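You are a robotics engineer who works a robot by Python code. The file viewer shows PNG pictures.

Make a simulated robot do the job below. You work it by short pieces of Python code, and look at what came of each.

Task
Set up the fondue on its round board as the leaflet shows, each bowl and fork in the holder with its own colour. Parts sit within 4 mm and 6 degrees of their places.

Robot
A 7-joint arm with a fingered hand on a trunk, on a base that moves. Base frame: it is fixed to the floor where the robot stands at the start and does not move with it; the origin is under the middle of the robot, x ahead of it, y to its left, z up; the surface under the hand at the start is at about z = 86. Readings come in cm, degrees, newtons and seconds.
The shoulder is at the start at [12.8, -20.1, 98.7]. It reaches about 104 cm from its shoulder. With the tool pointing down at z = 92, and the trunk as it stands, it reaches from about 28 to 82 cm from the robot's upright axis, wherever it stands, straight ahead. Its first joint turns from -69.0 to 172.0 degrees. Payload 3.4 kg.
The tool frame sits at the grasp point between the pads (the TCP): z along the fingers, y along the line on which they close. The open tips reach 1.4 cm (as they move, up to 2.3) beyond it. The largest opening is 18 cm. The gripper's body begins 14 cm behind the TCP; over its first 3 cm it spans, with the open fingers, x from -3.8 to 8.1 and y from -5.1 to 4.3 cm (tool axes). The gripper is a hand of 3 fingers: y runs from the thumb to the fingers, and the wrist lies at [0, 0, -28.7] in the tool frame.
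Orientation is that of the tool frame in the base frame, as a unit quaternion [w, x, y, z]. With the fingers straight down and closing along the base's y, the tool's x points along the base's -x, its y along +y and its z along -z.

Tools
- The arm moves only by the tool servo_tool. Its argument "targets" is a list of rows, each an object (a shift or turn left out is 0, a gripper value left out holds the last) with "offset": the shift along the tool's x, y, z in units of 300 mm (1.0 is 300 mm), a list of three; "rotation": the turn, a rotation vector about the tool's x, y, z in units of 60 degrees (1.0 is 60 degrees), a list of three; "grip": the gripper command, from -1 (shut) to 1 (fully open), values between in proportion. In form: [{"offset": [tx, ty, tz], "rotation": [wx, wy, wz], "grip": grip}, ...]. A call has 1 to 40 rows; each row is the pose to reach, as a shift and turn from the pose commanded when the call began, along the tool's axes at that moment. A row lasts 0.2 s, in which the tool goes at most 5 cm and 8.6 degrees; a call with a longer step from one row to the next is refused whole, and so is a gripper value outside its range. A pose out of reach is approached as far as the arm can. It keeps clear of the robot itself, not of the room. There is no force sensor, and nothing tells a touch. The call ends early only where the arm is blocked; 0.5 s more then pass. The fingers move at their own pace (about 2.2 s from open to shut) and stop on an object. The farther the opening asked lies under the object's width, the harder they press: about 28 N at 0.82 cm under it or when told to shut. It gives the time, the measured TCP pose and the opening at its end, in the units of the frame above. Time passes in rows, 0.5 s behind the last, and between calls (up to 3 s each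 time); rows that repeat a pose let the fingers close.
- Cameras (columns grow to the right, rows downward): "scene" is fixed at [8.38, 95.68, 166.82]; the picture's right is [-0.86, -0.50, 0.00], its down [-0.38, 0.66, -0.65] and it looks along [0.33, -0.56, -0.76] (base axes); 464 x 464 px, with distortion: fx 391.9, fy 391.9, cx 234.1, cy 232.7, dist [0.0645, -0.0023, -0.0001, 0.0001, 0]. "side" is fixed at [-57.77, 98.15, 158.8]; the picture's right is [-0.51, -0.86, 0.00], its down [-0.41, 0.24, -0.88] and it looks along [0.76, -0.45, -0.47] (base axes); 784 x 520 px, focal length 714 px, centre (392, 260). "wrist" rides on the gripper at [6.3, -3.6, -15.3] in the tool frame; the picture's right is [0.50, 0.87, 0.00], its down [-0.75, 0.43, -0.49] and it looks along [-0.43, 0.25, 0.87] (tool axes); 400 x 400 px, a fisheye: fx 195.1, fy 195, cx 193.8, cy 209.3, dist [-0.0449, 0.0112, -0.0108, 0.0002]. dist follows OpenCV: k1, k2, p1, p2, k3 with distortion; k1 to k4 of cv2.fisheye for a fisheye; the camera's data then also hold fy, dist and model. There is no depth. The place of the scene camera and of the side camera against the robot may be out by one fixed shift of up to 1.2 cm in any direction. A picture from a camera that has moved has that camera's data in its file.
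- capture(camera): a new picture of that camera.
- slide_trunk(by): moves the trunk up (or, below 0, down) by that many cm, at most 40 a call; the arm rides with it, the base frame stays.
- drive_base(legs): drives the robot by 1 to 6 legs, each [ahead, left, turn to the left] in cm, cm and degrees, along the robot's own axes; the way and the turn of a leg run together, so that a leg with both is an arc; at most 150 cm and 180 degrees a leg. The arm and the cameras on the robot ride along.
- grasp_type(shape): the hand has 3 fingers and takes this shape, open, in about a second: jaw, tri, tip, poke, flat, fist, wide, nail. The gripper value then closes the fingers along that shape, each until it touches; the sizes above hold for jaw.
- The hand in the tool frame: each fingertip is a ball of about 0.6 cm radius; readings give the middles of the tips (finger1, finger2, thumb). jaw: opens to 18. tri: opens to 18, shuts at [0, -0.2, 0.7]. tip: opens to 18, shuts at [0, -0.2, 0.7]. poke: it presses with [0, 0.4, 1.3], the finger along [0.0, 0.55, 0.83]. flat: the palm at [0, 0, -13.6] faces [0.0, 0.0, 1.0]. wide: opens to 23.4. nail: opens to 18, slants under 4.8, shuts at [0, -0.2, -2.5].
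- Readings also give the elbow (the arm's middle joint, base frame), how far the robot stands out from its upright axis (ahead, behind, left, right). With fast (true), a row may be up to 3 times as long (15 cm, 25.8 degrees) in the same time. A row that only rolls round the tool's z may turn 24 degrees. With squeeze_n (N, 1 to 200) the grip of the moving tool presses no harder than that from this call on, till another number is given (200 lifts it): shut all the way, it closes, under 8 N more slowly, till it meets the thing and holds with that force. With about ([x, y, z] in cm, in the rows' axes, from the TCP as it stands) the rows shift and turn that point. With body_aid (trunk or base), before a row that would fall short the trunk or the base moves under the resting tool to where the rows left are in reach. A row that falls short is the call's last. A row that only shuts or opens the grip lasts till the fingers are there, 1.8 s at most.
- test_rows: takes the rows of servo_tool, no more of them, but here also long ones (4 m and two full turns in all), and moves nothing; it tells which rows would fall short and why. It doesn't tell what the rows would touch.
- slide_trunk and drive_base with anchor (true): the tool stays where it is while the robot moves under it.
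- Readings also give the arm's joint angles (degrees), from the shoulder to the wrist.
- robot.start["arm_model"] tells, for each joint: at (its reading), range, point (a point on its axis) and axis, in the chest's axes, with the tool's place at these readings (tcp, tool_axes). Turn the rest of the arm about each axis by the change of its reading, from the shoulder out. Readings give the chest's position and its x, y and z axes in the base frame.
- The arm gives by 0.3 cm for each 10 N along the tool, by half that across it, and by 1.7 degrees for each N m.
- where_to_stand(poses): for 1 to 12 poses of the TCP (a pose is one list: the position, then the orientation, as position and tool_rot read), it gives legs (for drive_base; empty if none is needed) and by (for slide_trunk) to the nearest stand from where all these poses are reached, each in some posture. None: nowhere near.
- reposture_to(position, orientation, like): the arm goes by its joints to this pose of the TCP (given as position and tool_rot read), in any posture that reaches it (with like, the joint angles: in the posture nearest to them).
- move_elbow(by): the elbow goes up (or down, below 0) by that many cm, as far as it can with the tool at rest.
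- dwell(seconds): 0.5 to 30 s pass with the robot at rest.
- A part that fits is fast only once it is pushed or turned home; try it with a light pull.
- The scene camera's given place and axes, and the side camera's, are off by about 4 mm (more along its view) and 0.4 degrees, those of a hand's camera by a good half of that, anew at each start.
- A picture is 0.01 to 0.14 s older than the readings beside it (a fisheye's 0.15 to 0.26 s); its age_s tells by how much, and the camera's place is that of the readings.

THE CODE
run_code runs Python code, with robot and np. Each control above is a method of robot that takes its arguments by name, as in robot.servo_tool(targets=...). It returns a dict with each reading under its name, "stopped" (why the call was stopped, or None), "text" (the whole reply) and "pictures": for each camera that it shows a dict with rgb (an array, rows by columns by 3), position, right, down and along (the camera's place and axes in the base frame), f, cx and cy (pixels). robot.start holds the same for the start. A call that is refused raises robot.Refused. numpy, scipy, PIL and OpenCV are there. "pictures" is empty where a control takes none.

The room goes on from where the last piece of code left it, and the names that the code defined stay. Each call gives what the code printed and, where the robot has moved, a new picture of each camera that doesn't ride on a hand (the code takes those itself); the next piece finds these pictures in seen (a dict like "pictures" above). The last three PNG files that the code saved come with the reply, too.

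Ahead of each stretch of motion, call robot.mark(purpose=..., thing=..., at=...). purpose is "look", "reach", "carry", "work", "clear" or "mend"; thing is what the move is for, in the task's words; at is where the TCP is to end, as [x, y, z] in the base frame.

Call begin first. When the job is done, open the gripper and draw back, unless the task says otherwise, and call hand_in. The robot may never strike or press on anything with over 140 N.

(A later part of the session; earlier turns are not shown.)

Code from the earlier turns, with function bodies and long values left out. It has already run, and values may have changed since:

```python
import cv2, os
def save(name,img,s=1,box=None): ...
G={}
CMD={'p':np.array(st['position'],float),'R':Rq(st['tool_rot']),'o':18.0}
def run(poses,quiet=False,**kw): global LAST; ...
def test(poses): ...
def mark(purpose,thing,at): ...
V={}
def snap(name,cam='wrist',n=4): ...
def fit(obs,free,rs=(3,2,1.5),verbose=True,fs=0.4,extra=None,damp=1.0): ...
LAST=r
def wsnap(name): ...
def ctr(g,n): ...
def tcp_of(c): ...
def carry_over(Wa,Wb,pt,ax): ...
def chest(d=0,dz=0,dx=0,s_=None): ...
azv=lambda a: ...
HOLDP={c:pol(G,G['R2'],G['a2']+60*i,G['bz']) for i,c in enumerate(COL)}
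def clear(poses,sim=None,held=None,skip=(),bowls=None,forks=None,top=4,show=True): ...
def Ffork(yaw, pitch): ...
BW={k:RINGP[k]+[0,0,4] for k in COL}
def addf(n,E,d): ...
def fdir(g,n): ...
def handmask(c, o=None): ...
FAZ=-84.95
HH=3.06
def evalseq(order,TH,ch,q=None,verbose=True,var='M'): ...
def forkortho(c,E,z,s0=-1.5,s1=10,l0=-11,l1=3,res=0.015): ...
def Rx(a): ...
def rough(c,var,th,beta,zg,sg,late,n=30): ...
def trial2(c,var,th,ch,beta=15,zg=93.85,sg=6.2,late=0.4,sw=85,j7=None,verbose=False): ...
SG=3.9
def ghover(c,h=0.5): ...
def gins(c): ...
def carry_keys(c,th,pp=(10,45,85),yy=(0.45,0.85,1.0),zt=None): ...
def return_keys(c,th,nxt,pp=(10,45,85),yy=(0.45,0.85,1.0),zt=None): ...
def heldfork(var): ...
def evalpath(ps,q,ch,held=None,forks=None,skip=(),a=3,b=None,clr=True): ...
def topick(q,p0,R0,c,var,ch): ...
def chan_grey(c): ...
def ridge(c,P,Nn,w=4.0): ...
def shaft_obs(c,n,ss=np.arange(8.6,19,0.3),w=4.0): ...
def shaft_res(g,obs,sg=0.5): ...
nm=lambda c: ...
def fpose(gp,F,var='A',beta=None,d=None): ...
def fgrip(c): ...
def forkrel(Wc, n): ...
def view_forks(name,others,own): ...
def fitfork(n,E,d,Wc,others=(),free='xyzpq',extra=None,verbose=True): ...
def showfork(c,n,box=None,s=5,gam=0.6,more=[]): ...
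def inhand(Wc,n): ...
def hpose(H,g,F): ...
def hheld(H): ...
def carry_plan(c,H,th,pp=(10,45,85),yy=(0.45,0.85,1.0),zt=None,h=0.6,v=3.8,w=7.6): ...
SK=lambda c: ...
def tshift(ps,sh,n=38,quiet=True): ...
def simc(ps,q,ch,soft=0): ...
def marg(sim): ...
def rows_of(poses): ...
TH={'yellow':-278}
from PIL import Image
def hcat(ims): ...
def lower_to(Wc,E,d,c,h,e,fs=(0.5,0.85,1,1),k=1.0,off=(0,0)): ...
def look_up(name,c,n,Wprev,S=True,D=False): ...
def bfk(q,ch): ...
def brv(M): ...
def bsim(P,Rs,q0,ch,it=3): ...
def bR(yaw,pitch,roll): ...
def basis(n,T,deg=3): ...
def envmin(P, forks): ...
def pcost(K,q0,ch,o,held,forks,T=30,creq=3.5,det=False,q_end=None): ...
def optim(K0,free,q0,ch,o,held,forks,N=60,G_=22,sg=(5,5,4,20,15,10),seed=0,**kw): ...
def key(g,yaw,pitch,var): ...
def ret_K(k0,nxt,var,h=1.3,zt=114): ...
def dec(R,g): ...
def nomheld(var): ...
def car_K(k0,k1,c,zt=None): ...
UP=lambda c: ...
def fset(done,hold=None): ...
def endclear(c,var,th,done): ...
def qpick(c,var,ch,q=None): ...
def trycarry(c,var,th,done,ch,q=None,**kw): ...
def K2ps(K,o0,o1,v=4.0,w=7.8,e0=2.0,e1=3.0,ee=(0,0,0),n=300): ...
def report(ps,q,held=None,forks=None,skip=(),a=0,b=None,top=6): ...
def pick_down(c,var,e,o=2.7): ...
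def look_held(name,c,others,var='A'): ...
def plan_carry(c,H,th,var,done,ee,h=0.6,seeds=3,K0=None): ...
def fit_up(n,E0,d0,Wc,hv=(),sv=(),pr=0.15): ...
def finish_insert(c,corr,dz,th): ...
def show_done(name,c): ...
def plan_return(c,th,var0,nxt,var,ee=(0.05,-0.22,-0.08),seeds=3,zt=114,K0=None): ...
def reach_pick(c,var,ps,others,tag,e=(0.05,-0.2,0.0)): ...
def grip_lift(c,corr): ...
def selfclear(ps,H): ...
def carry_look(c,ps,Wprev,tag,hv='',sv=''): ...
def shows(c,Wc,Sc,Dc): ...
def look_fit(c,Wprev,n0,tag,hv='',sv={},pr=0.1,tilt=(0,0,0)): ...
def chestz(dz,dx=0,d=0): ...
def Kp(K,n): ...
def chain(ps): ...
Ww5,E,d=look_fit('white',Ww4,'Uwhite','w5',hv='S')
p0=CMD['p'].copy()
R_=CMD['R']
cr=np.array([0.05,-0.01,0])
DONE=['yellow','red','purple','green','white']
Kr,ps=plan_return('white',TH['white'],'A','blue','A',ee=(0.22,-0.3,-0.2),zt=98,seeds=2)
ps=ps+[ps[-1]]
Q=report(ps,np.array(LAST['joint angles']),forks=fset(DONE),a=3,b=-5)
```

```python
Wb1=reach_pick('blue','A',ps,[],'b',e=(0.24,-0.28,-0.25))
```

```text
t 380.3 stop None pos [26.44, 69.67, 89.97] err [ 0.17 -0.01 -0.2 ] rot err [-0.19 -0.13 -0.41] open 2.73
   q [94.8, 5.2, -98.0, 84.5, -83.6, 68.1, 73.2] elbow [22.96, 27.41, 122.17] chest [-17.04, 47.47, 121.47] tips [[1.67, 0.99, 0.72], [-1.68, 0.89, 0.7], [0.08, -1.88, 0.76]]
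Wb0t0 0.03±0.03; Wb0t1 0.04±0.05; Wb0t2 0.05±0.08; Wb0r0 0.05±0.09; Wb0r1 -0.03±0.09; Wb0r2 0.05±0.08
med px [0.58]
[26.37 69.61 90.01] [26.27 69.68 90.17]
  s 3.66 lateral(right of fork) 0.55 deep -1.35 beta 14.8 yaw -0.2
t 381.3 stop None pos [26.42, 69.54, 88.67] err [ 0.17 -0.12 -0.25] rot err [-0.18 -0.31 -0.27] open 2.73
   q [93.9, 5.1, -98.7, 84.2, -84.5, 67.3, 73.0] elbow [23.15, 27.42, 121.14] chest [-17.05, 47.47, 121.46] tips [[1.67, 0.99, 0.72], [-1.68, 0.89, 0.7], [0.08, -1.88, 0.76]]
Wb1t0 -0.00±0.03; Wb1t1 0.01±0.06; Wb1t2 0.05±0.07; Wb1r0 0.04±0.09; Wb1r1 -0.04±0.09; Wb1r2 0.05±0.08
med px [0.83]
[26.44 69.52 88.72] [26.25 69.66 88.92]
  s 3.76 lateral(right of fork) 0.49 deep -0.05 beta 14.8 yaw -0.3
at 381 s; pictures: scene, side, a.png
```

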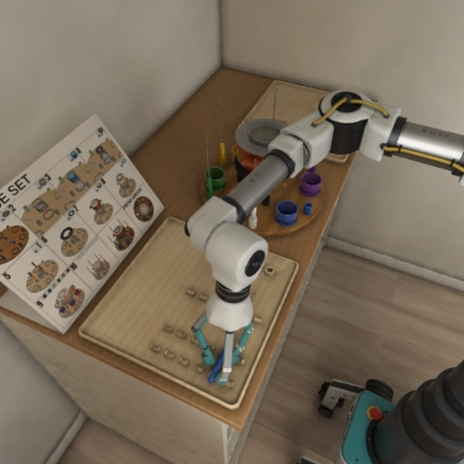

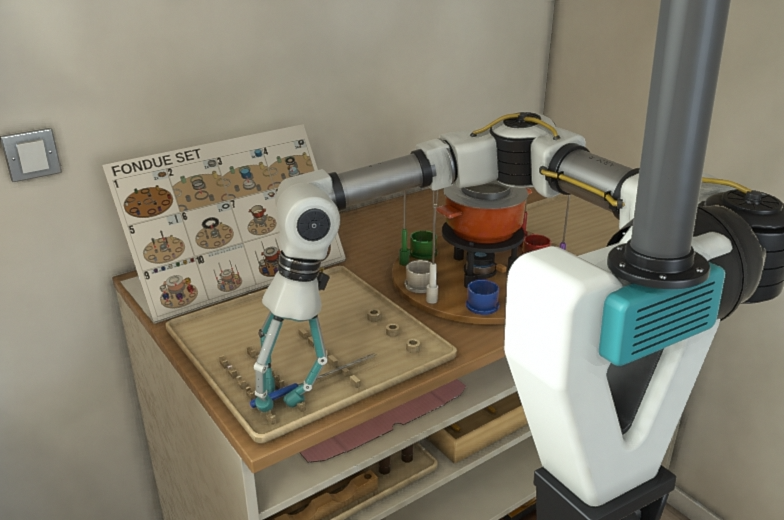

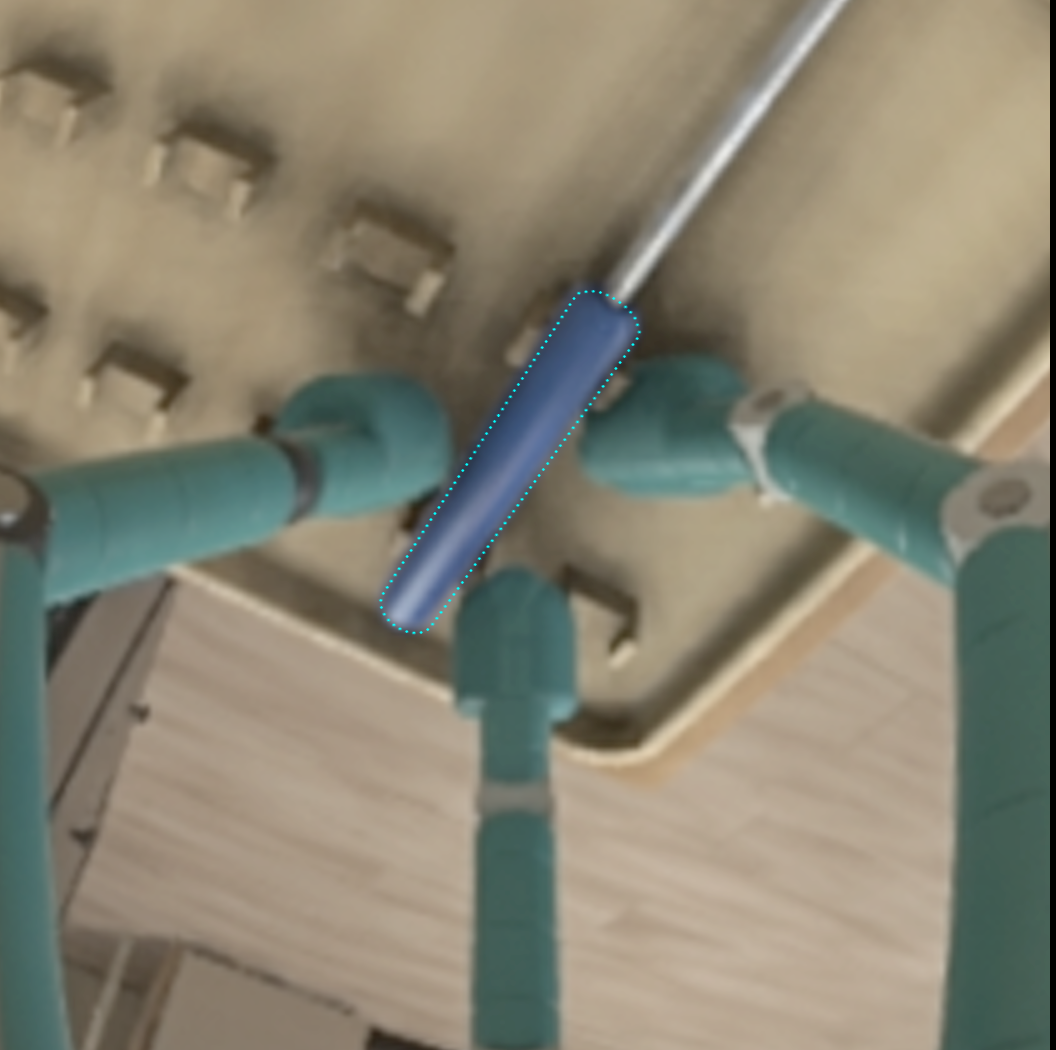

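```python
r=grip_lift('blue',(0.04,-0.16,0.0))
Wb3=wsnap('Wb3'); Sc=snap('SWb3','scene'); Dc=snap('DWb3','side'); t,R=tcp_of(Wb3)
E0=ctr(G,'Fblue')+[0,0,t[2]-fpose(fgrip('blue'),Ffork(FAZ,0),'A')[0][2]]
E,d=fitfork('Hblue',E0,fdir(G,'Fblue')+[0,0,0.03],Wb3,[Sc,Dc],extra=lambda g:(ctr(g,'Hblue')-E0)/0.3); print(E.round(2),d.round(3)); forkrel(Wb3,'Hblue')
H=inhand(Wb3,'Hblue'); TH['blue']=-57
Kc,ps=plan_carry('blue',H,TH['blue'],'A',DONE,(0.12,-0.17,-0.1),h=0.6)
Kc[2:6,2]=np.maximum(Kc[2:6,2],[96,97.5,98,98])
ps=K2ps(Kc,0.0,0.0,v=3.8,w=7.6,e0=2.0,e1=4.5,ee=(0.12,-0.17,-0.1)); ps=ps+[ps[-1]]
report([(p,R,1.24) for p,R,o in ps],np.array(LAST['joint angles']),held=hheld(H),forks=fset(DONE,'blue'),a=2,b=-5); print(test(ps),selfclear(ps,H))
p,R=hpose(H,gins('blue'),Ffork(TH['blue'],90)); clear([(p,R,1.24),(p+[0,0,0.2],R,2.45)],bowls=BW,forks=fset(DONE,'blue'),top=5); print(test(ps+[(p,R,0.0)]))
save('/tmp/b.png',hcat([showfork(Wb3,'Hblue',box=[130,30,350,250],s=4),showfork(Sc,'Hblue',s=7),showfork(Dc,'Hblue',s=5)]))
```

```text
t 382.8 stop None pos [26.47, 69.55, 88.73] err [ 0.18  0.05 -0.19] rot err [-0.18 -0.31 -0.27] open 1.47
   q [93.9, 5.3, -98.7, 84.4, -84.5, 67.3, 72.9] elbow [23.17, 27.01, 121.56] chest [-17.05, 47.46, 121.47] tips [[0.72, 0.58, 0.56], [-0.7, 0.51, 0.63], [-0.02, -1.51, 0.73]]
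t 384.0 stop None pos [26.48, 69.38, 90.58] err [ 0.19 -0.12 -0.34] rot err [-0.18 -0.31 -0.27] open 1.36
   q [95.2, 5.4, -97.6, 84.6, -83.3, 68.7, 73.1] elbow [23.33, 26.72, 122.43] chest [-17.05, 47.47, 121.46] tips [[0.81, 0.47, 0.73], [-0.7, 0.51, 0.63], [-0.02, -1.51, 0.73]]
Hbluex 26.57±0.02; Hbluey 73.61±0.04; Hbluez 89.57±0.04; Hbluep -0.05±0.01; Hblueq 0.12±0.03
med px [0.43, 0.18, 0.18]
[26.57 73.61 89.57] [ 0.092 -0.995  0.042]
  s 4.01 lateral(right of fork) 0.44 deep -0.15 beta 17.2 yaw -0.6
cost 37 rows 13 len 52 turn 96 m 6(J3) viol 0.0 jr 7 err 0.0 q [116, 4, -141, 121, -109, 108, 81]
cost 37 rows 13 len 52 turn 96 m 6(J3) viol 0.0 jr 7 err 0.0 q [116, 4, -141, 121, -109, 108, 81]
cost 37 rows 13 len 52 turn 95 m 6(J3) viol 0.0 jr 7 err 0.0 q [116, 4, -141, 121, -109, 108, 81]
[[ 26.  69.  91. -85.   0.   0.]
 [ 26.  69.  94. -85.   0.   0.]
 [ 25.  63.  93. -74.  14.  10.]
 [ 24.  51.  94. -64.  38.  20.]
 [ 25.  38.  95. -56.  62.  21.]
 [ 27.  28.  98. -52.  77.  10.]
 [ 28.  22.  99. -57.  88.   1.]
 [ 28.  22.  95. -57.  88.   1.]]
rows 18 margin 3 J4 step 5.0 q [ 116.    4. -141.  121. -108.  108.   81.]
   clear: held-bblue 2.9@10; held-counter 3.8@3; f2-bblue 5.4@10; f2-counter 5.4@2; held-hblue 5.5@10; th-counter 5.6@1
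test True
rows 19 margin 3 J4 step 6.0 q [ 116.    4. -141.  121. -109.  109.   80.]
   clear: held-bblue 3.1@11; held-hblue 5.4@11; f2-bblue 5.7@11; th-bblue 6.2@11; held-board 6.6@11; held-counter 6.6@0
  own body [14.6 12.7 27.7]
True 12.712453259192035
   clear: f2-hblue 0.3@1; th-bblue 1.3@1; th-hblue 1.5@0; f1-hblue 2.5@0; f2-board 2.8@1
True
at 384 s; pictures: scene, side
```

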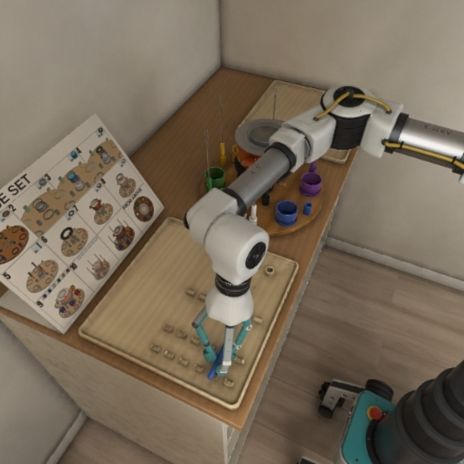

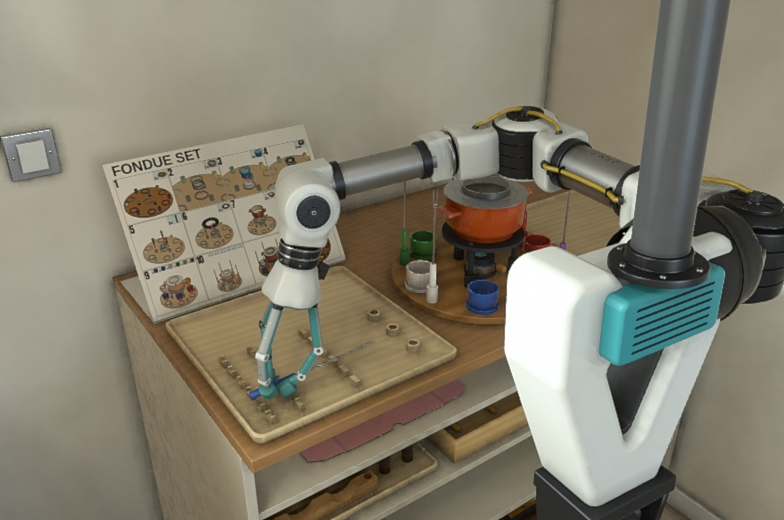

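```python
Kc[-2:,:3]+=azv(TH['blue'])*0.12
ps=K2ps(Kc,0.0,0.0,v=3.8,w=7.6,e0=2.0,e1=4.5,ee=(0.12,-0.17,-0.1)); ps=ps+[ps[-1]]
mark('carry','blue fork',ps[-1][0]); run(ps)
Wb4,E,d=look_fit('blue',Wb3,'Hblue','b4',hv='',sv={},pr=0.2,tilt=-azv(TH['blue'])*0.02)
Image.fromarray(Wb4['rgb']).resize((900,900),Image.LANCZOS).save('/tmp/w.png')
```

```text
t 388.0 stop None pos [27.49, 21.49, 95.52] err [ 0.03 -0.11 -0.06] rot err [-0.3   0.06 -0.15] open 1.37
   q [116.5, 1.6, -143.3, 119.8, -107.2, 105.8, 81.5] elbow [20.74, 28.49, 134.51] chest [-17.19, 47.37, 121.69] tips [[0.81, 0.47, 0.73], [-0.78, 0.35, 0.63], [-0.02, -1.51, 0.73]]
Wb4 5 rms 0.16 [0.07, -0.12, 0.03, -0.04, -0.03, 0.03] tcp [27.59 21.3  95.6 ] cmd [27.46 21.6  95.58]
  carry [28.42 20.8  91.38] [0.001 0.004 1.   ]
Ubluex 28.48±0.05; Ubluey 20.09±0.13; Ubluez 91.53±0.12; Ubluep 0.53±0.07; Ublueq 1.63±0.20
med px [1.58]
  end [28.48 20.09 91.53] dir [-0.061  0.181  0.982] [34]
  s 3.93 lateral(right of fork) 0.27 deep -0.07 beta 27.7 yaw -3.4
  end off [ 0.13 -0.95  0.88] grip point off [-0.11 -0.25]
at 388 s; pictures: scene, side, a.png, b.png, w.png
```

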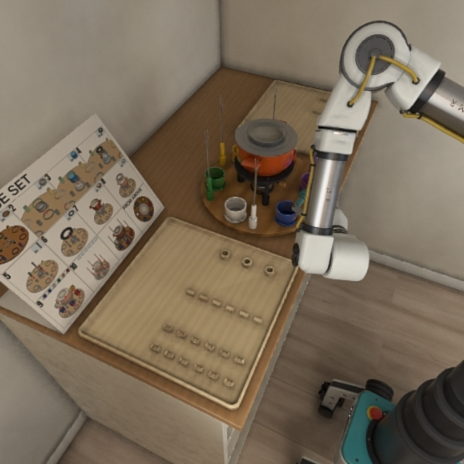

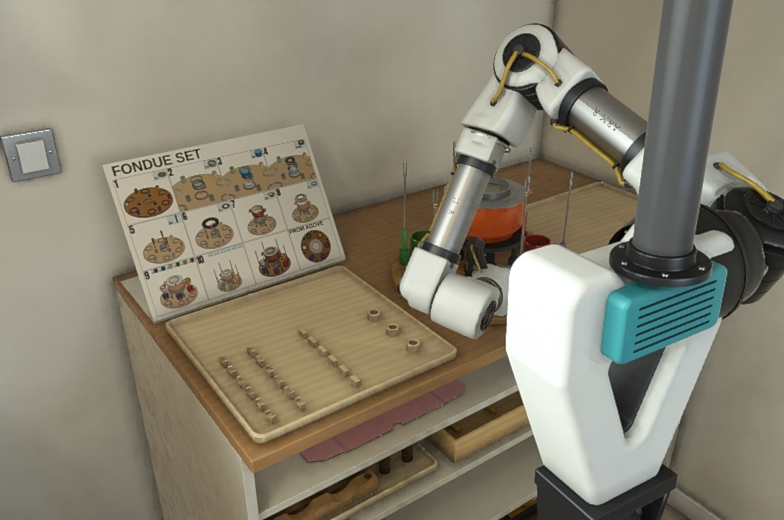

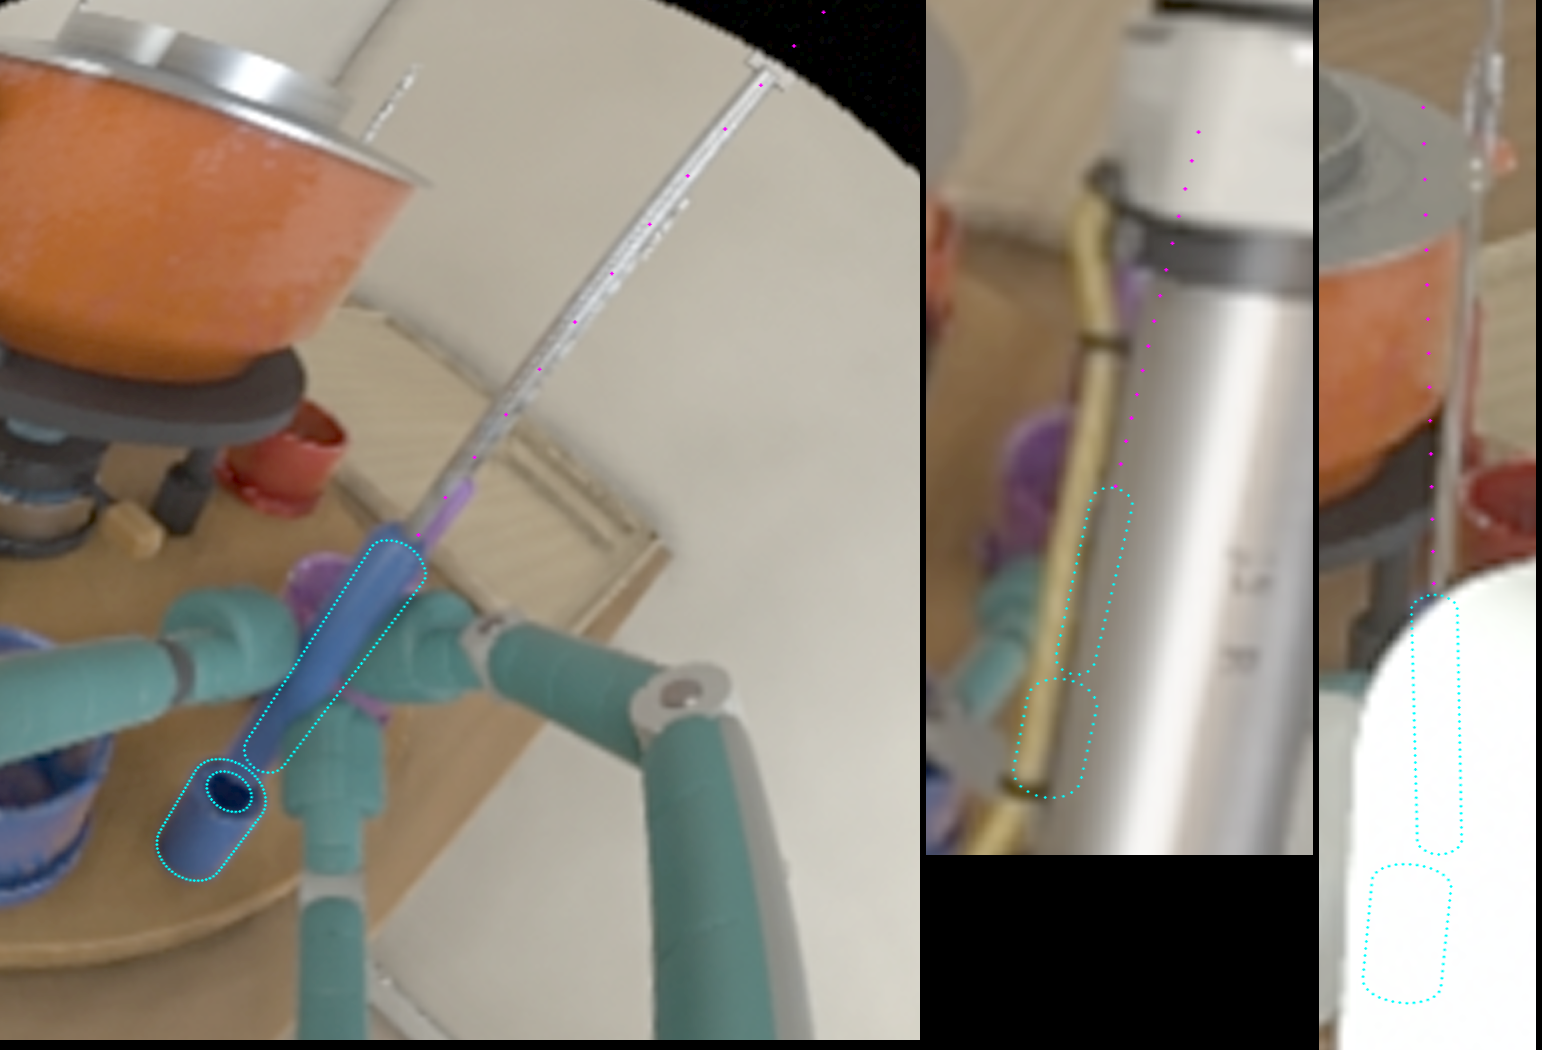

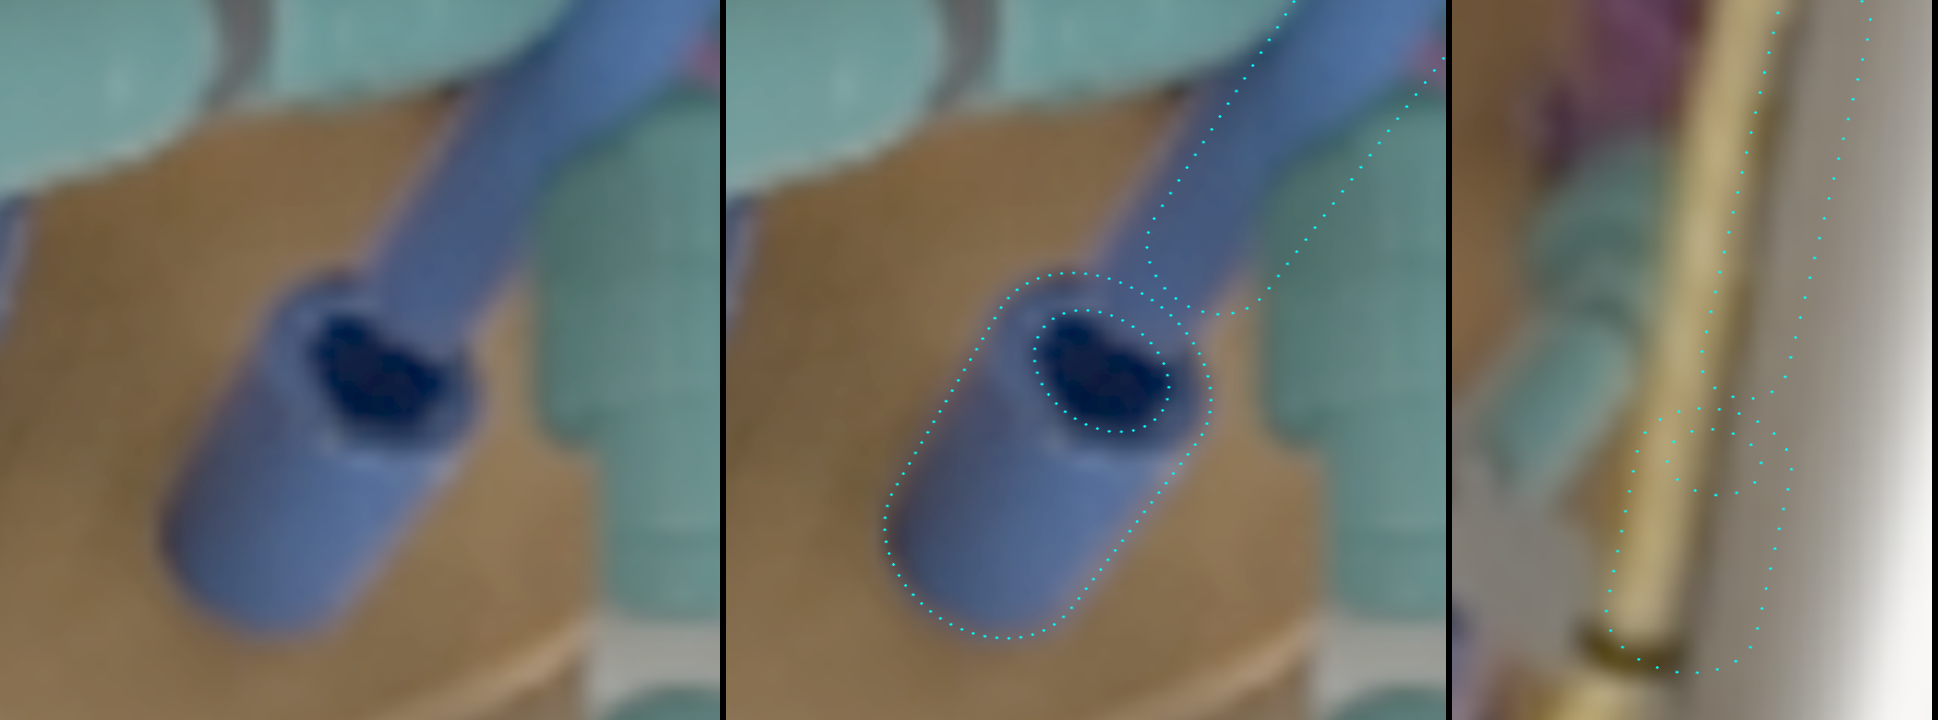

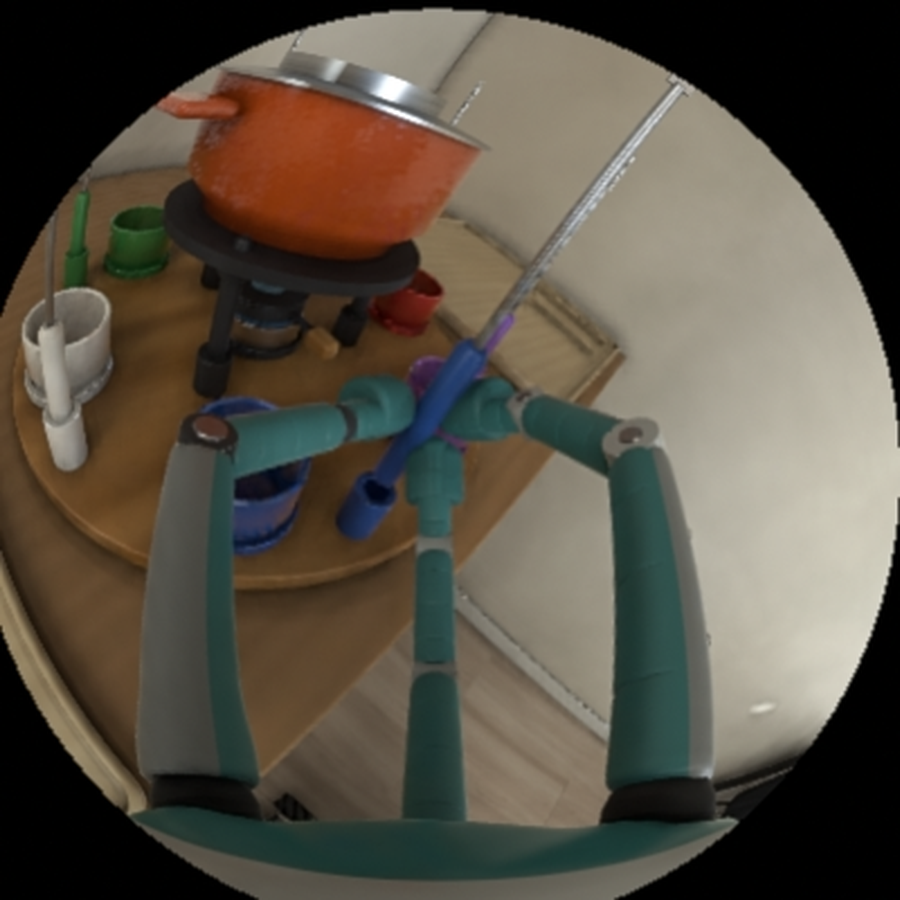

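```python
def fit_blue(Wc,Dc,E0,d0,pr=0.15):
    n='Ublue'; addf(n,E0,d0); Wm=handmask(Wc); gp0=E0+d0*SG
    rgb=Wc['rgb'].astype(int); pur=((rgb[...,0]>rgb[...,1]+12)&(rgb[...,2]>rgb[...,1]+18)).astype(np.uint8); Wm['mask']=Wm['mask']|(cv2.dilate(pur,np.ones((5,5),np.uint8))>0)
    for it,rs in enumerate(((2,),(1.5,),(1.5,))):
        so=[shaft_obs(Wm,n,ss=np.arange(16.2,19,0.15),w=4.5),shaft_obs(Dc,n,ss=np.arange(9,19,0.3),w=2.5)]
        fit([(Wm,[f'fk_{n}:h'])],[n+k for k in 'xyzpq'],rs=rs,extra=lambda g:np.r_[shaft_res(g,so),(ctr(g,n)+fdir(g,n)*SG-gp0)/pr,(fdir(g,n)-d0)/0.02],verbose=it==2)
    E,d=ctr(G,n),fdir(G,n); print('  end off',(E-HOLDP['blue']-[0,0,HH]).round(2),'dir',d.round(3),[len(s[2]) for s in so]); forkrel(Wc,n); return E,d
E0,d0=carry_over(Wb3,Wb4,ctr(G,'Hblue'),fdir(G,'Hblue')); E0=E0-azv(TH['blue'])*0.12
E,d=fit_blue(Wb4,V['Db4'],E0,d0); shows('blue',Wb4,V['Sb4'],V['Db4'])
```

```text
Ubluex 28.45±0.04; Ubluey 20.95±0.07; Ubluez 91.43±0.07; Ubluep 0.19±0.03; Ublueq 0.16±0.05
med px [0.39]
  end off [ 0.1  -0.09  0.77] dir [-0.018  0.02   1.   ] [19, 34]
  s 3.96 lateral(right of fork) 0.51 deep 0.05 beta 18.6 yaw -0.1
at 388 s; pictures: a.png, b.png
```

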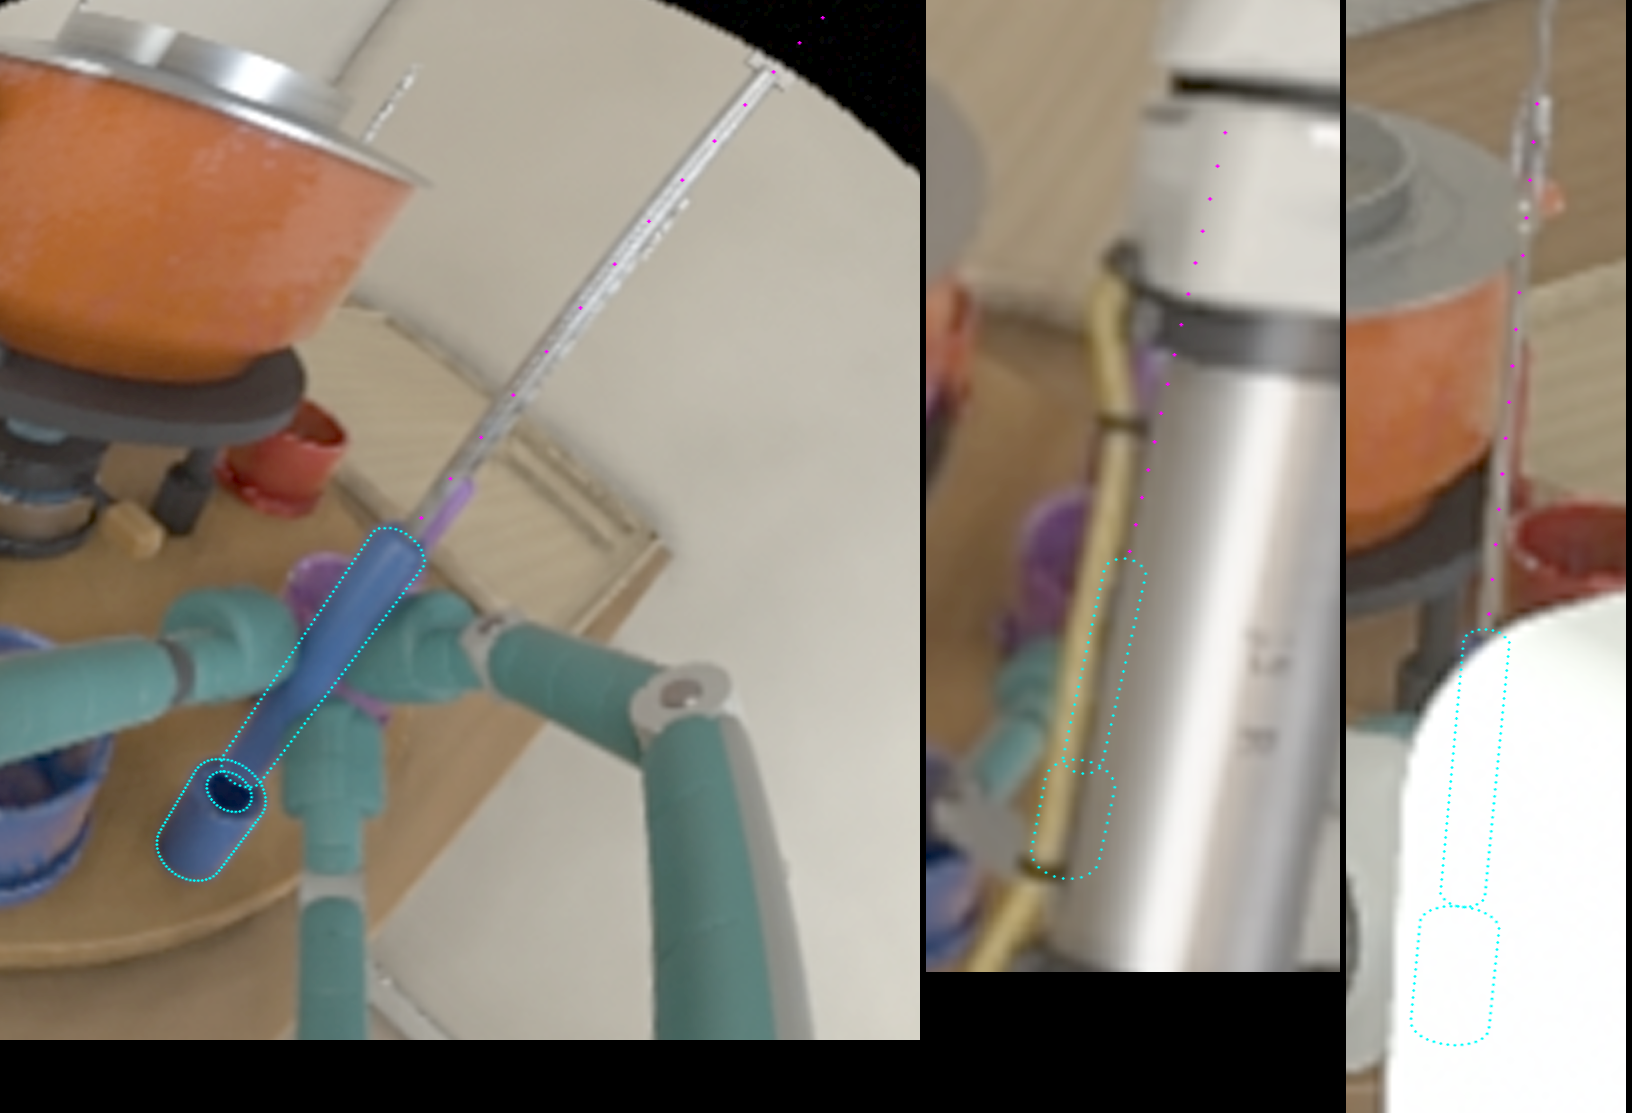

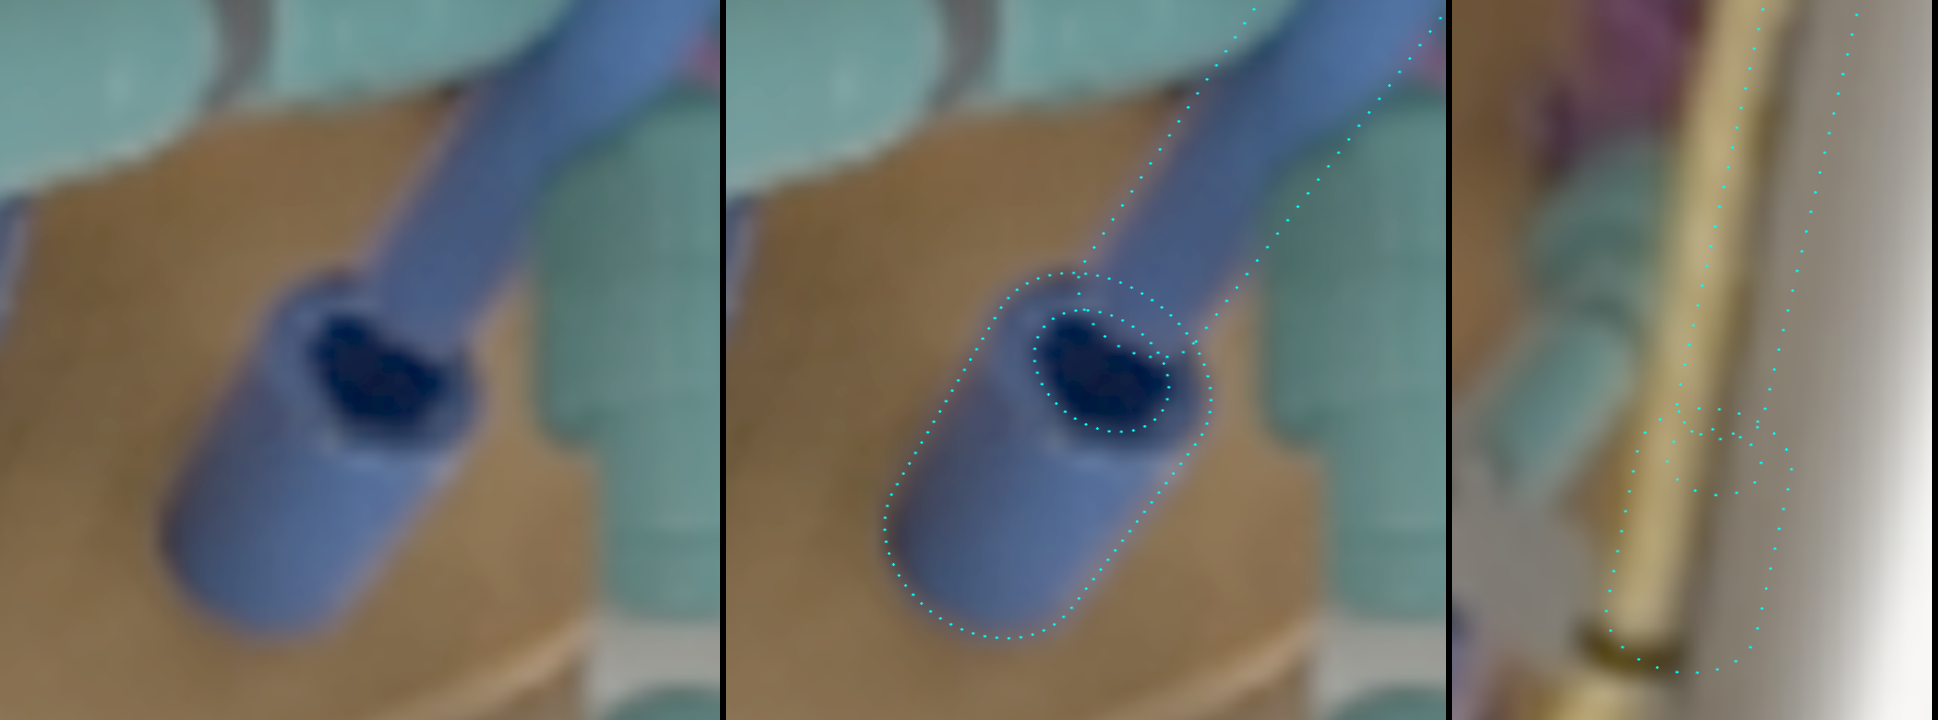

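```python
ps=lower_to(Wb4,E,d,'blue',0.2,(0.12,-0.2,-0.15),k=0.8)
assert test(ps+[(ps[-1][0]-[0,0,2.1],ps[-1][1],0.0)])
r=run(ps)
Wb5,Sb5,Db5,E0,d0=look_up('b5','blue','Ublue',Wb4)
E,d=fit_blue(Wb5,Db5,E0,d0,pr=0.1); shows('blue',Wb5,Sb5,Db5)
```

```text
move [-0.02 -0.07 -0.38]
t 388.9 stop None pos [27.56, 21.44, 95.15] err [ 0.13 -0.09 -0.05] rot err [-0.27 -0.16 -0.29] open 1.37
   q [116.5, 2.2, -143.2, 119.9, -107.5, 105.0, 81.2] elbow [20.77, 28.04, 134.92] chest [-17.19, 47.36, 121.69] tips [[0.81, 0.47, 0.73], [-0.78, 0.35, 0.63], [-0.02, -1.51, 0.73]]
Wb5 4 rms 0.23 [0.02, -0.01, -0.04, 0.04, -0.02, 0.0] tcp [27.58 21.4  95.09] cmd [27.43 21.53 95.2 ]
  carry [28.38 21.12 90.9 ] [-0.006  0.002  1.   ]
Ubluex 28.36±0.04; Ubluey 21.07±0.06; Ubluez 90.91±0.07; Ubluep -0.02±0.03; Ublueq -0.00±0.05
med px [0.26]
  end off [0.01 0.02 0.26] dir [-0.004  0.002  1.   ] [19, 34]
  s 3.95 lateral(right of fork) 0.47 deep 0.01 beta 18.5 yaw -0.2
at 389 s; pictures: scene, side, a.png, b.png
```

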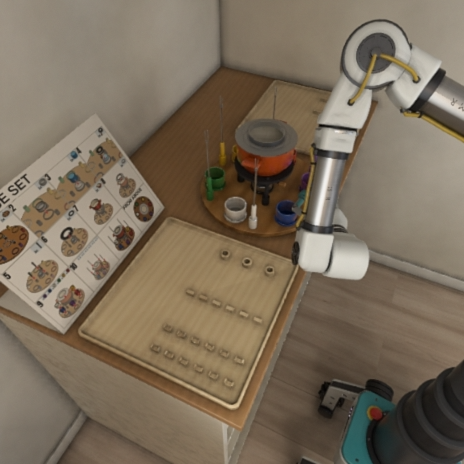

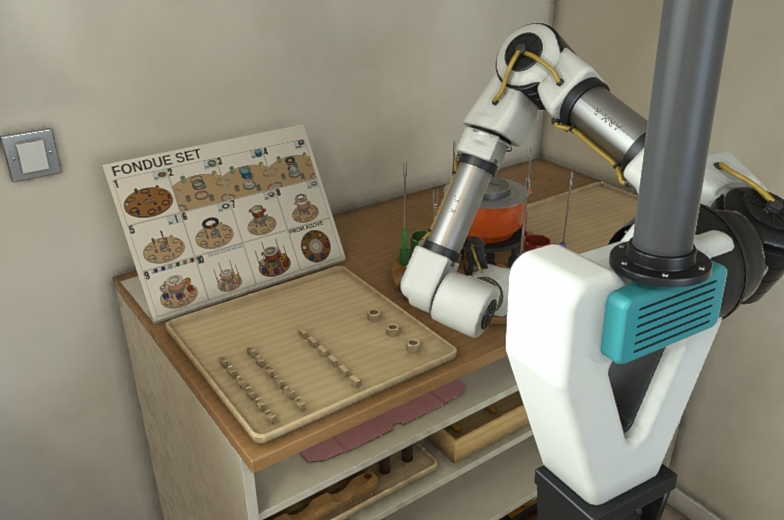

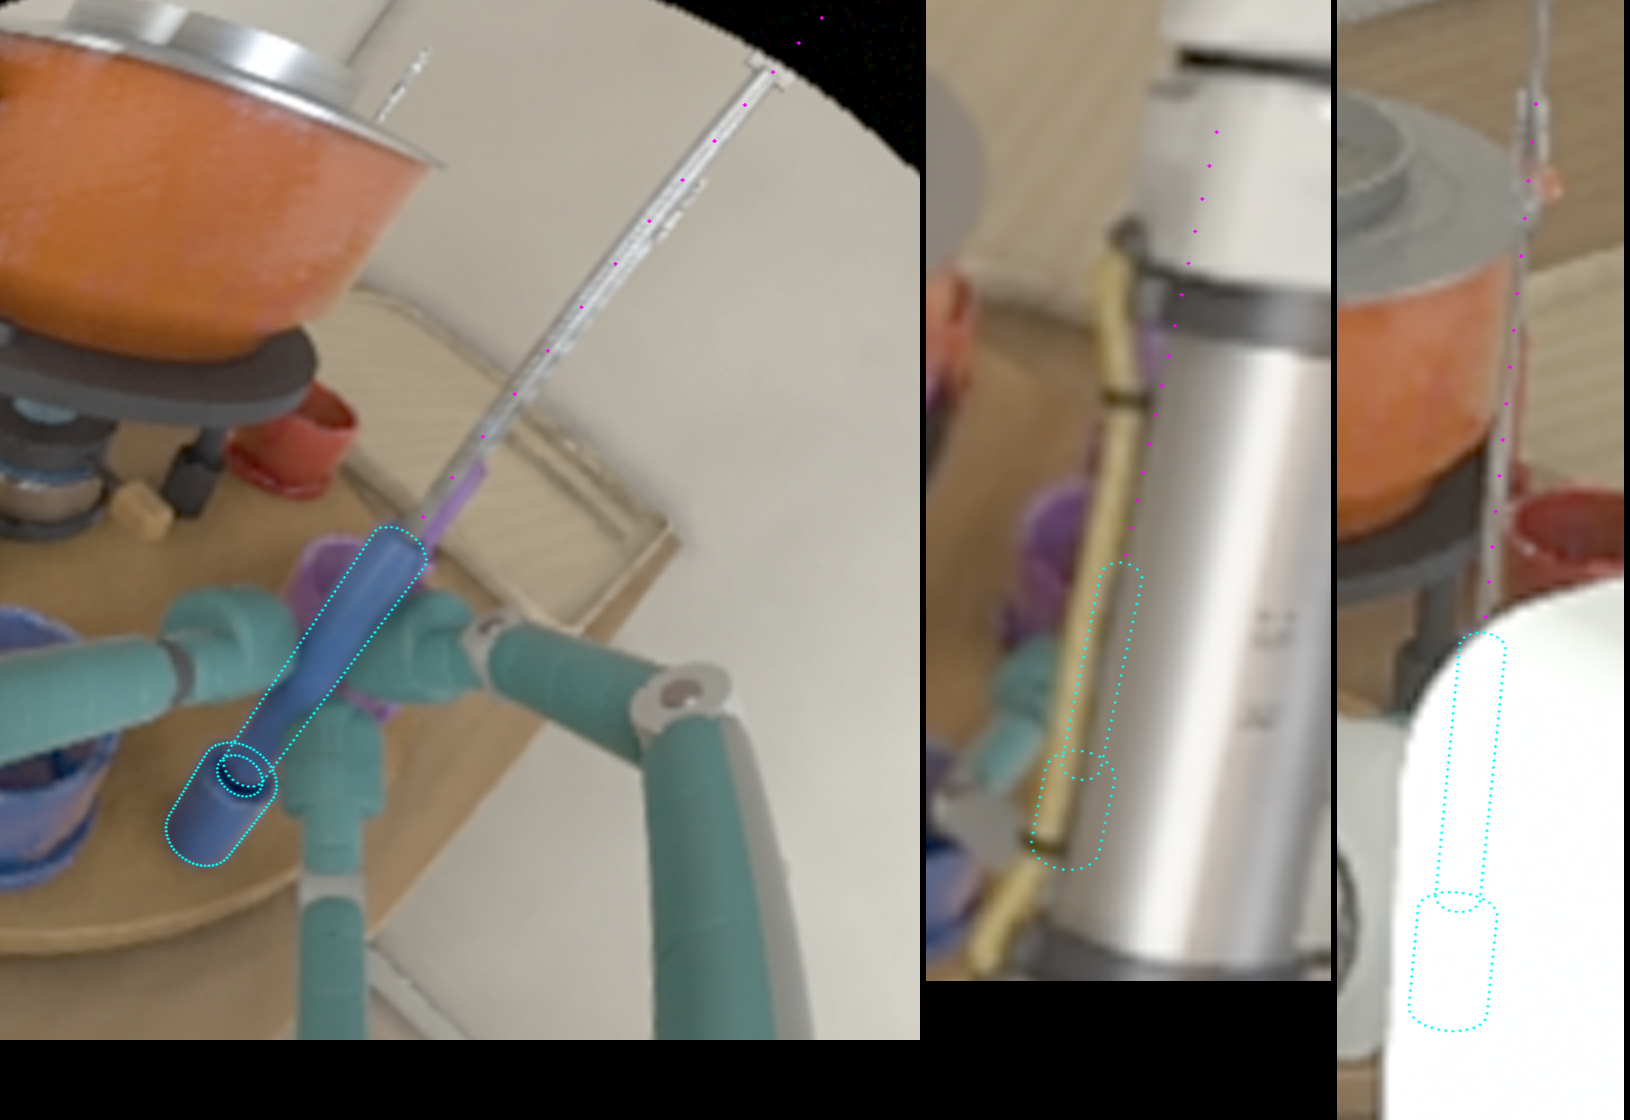

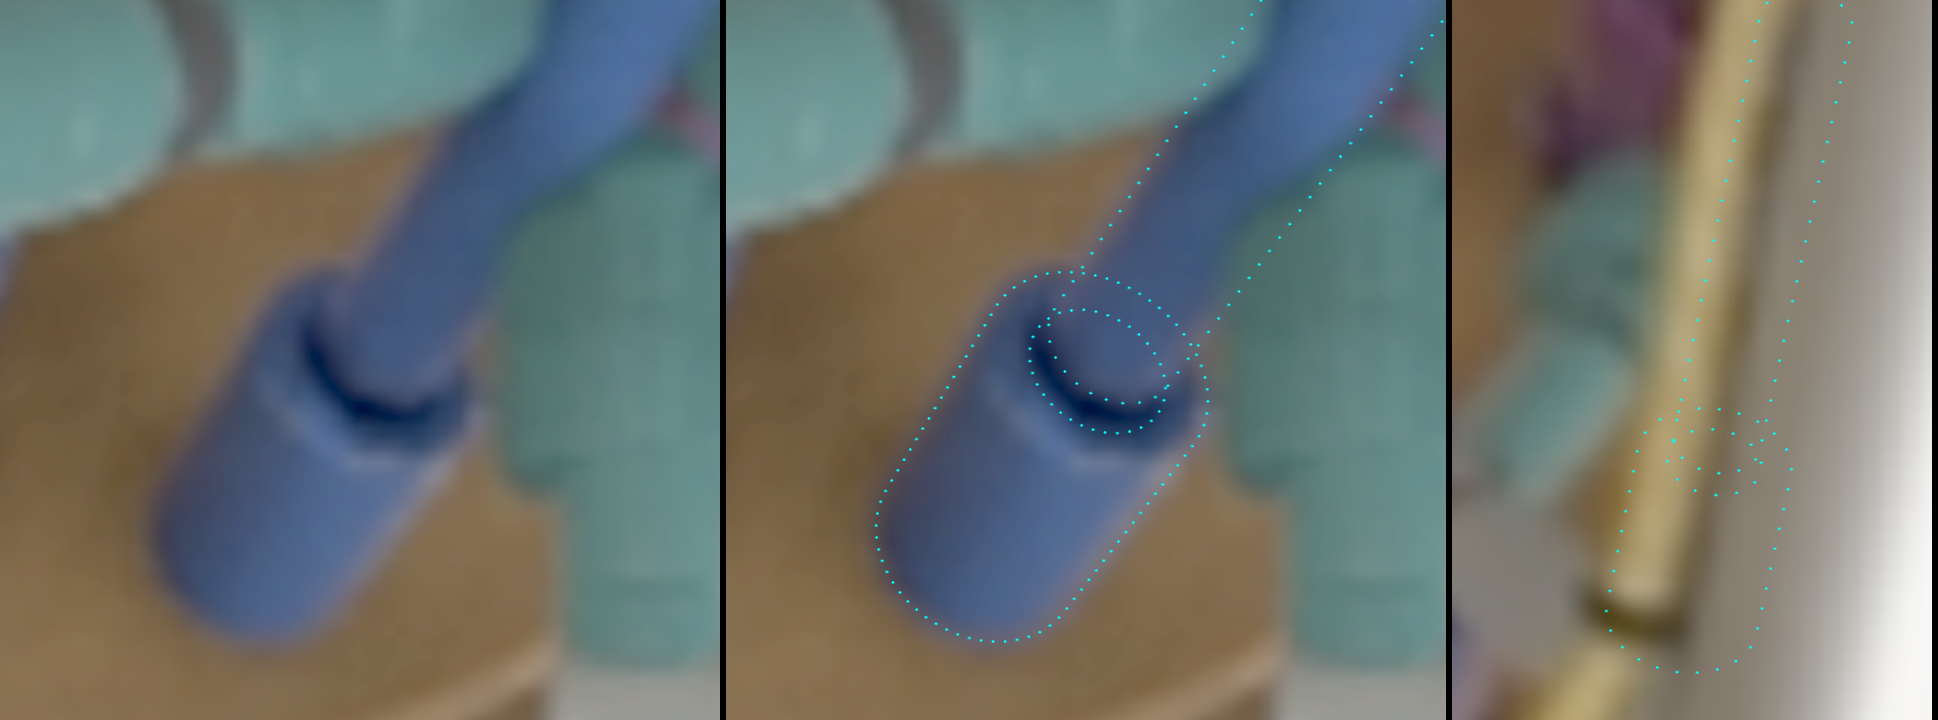

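```python
p0=CMD['p'].copy(); R_=CMD['R']
r=run([(p0+[0,-0.01,-z],R_,0.0) for z in (0.2,0.45,0.7,0.92)])
Wb6,Sb6,Db6,E0,d0=look_up('b6','blue','Ublue',Wb5)
E,d=fit_blue(Wb6,Db6,E0,d0,pr=0.1); print((E+d*SG-HOLDP['blue'])[:2].round(2)); shows('blue',Wb6,Sb6,Db6)
```

```text
t 390.2 stop None pos [27.59, 21.41, 94.09] err [ 0.16 -0.11 -0.19] rot err [-0.27 -0.16 -0.29] open 1.37
   q [115.7, 1.4, -144.1, 119.3, -107.6, 104.3, 82.1] elbow [20.87, 28.34, 133.82] chest [-17.18, 47.31, 121.6] tips [[0.81, 0.47, 0.73], [-0.78, 0.35, 0.63], [-0.02, -1.51, 0.73]]
Wb6 2 rms 0.15 [0.04, -0.08, -0.03, 0.0, -0.02, -0.05] tcp [27.59 21.32 94.1 ] cmd [27.43 21.52 94.28]
  carry [28.39 20.99 89.93] [-0.005  0.004  1.   ]
Ubluex 28.41±0.05; Ubluey 20.97±0.07; Ubluez 89.89±0.06; Ubluep -0.02±0.03; Ublueq -0.08±0.06
med px [0.48]
  end off [ 0.06 -0.08 -0.77] dir [-0.003 -0.005  1.   ] [19, 33]
  s 3.99 lateral(right of fork) 0.47 deep -0.05 beta 18.0 yaw -0.0
[ 0.05 -0.09]
at 390 s; pictures: scene, side, a.png, b.png
```

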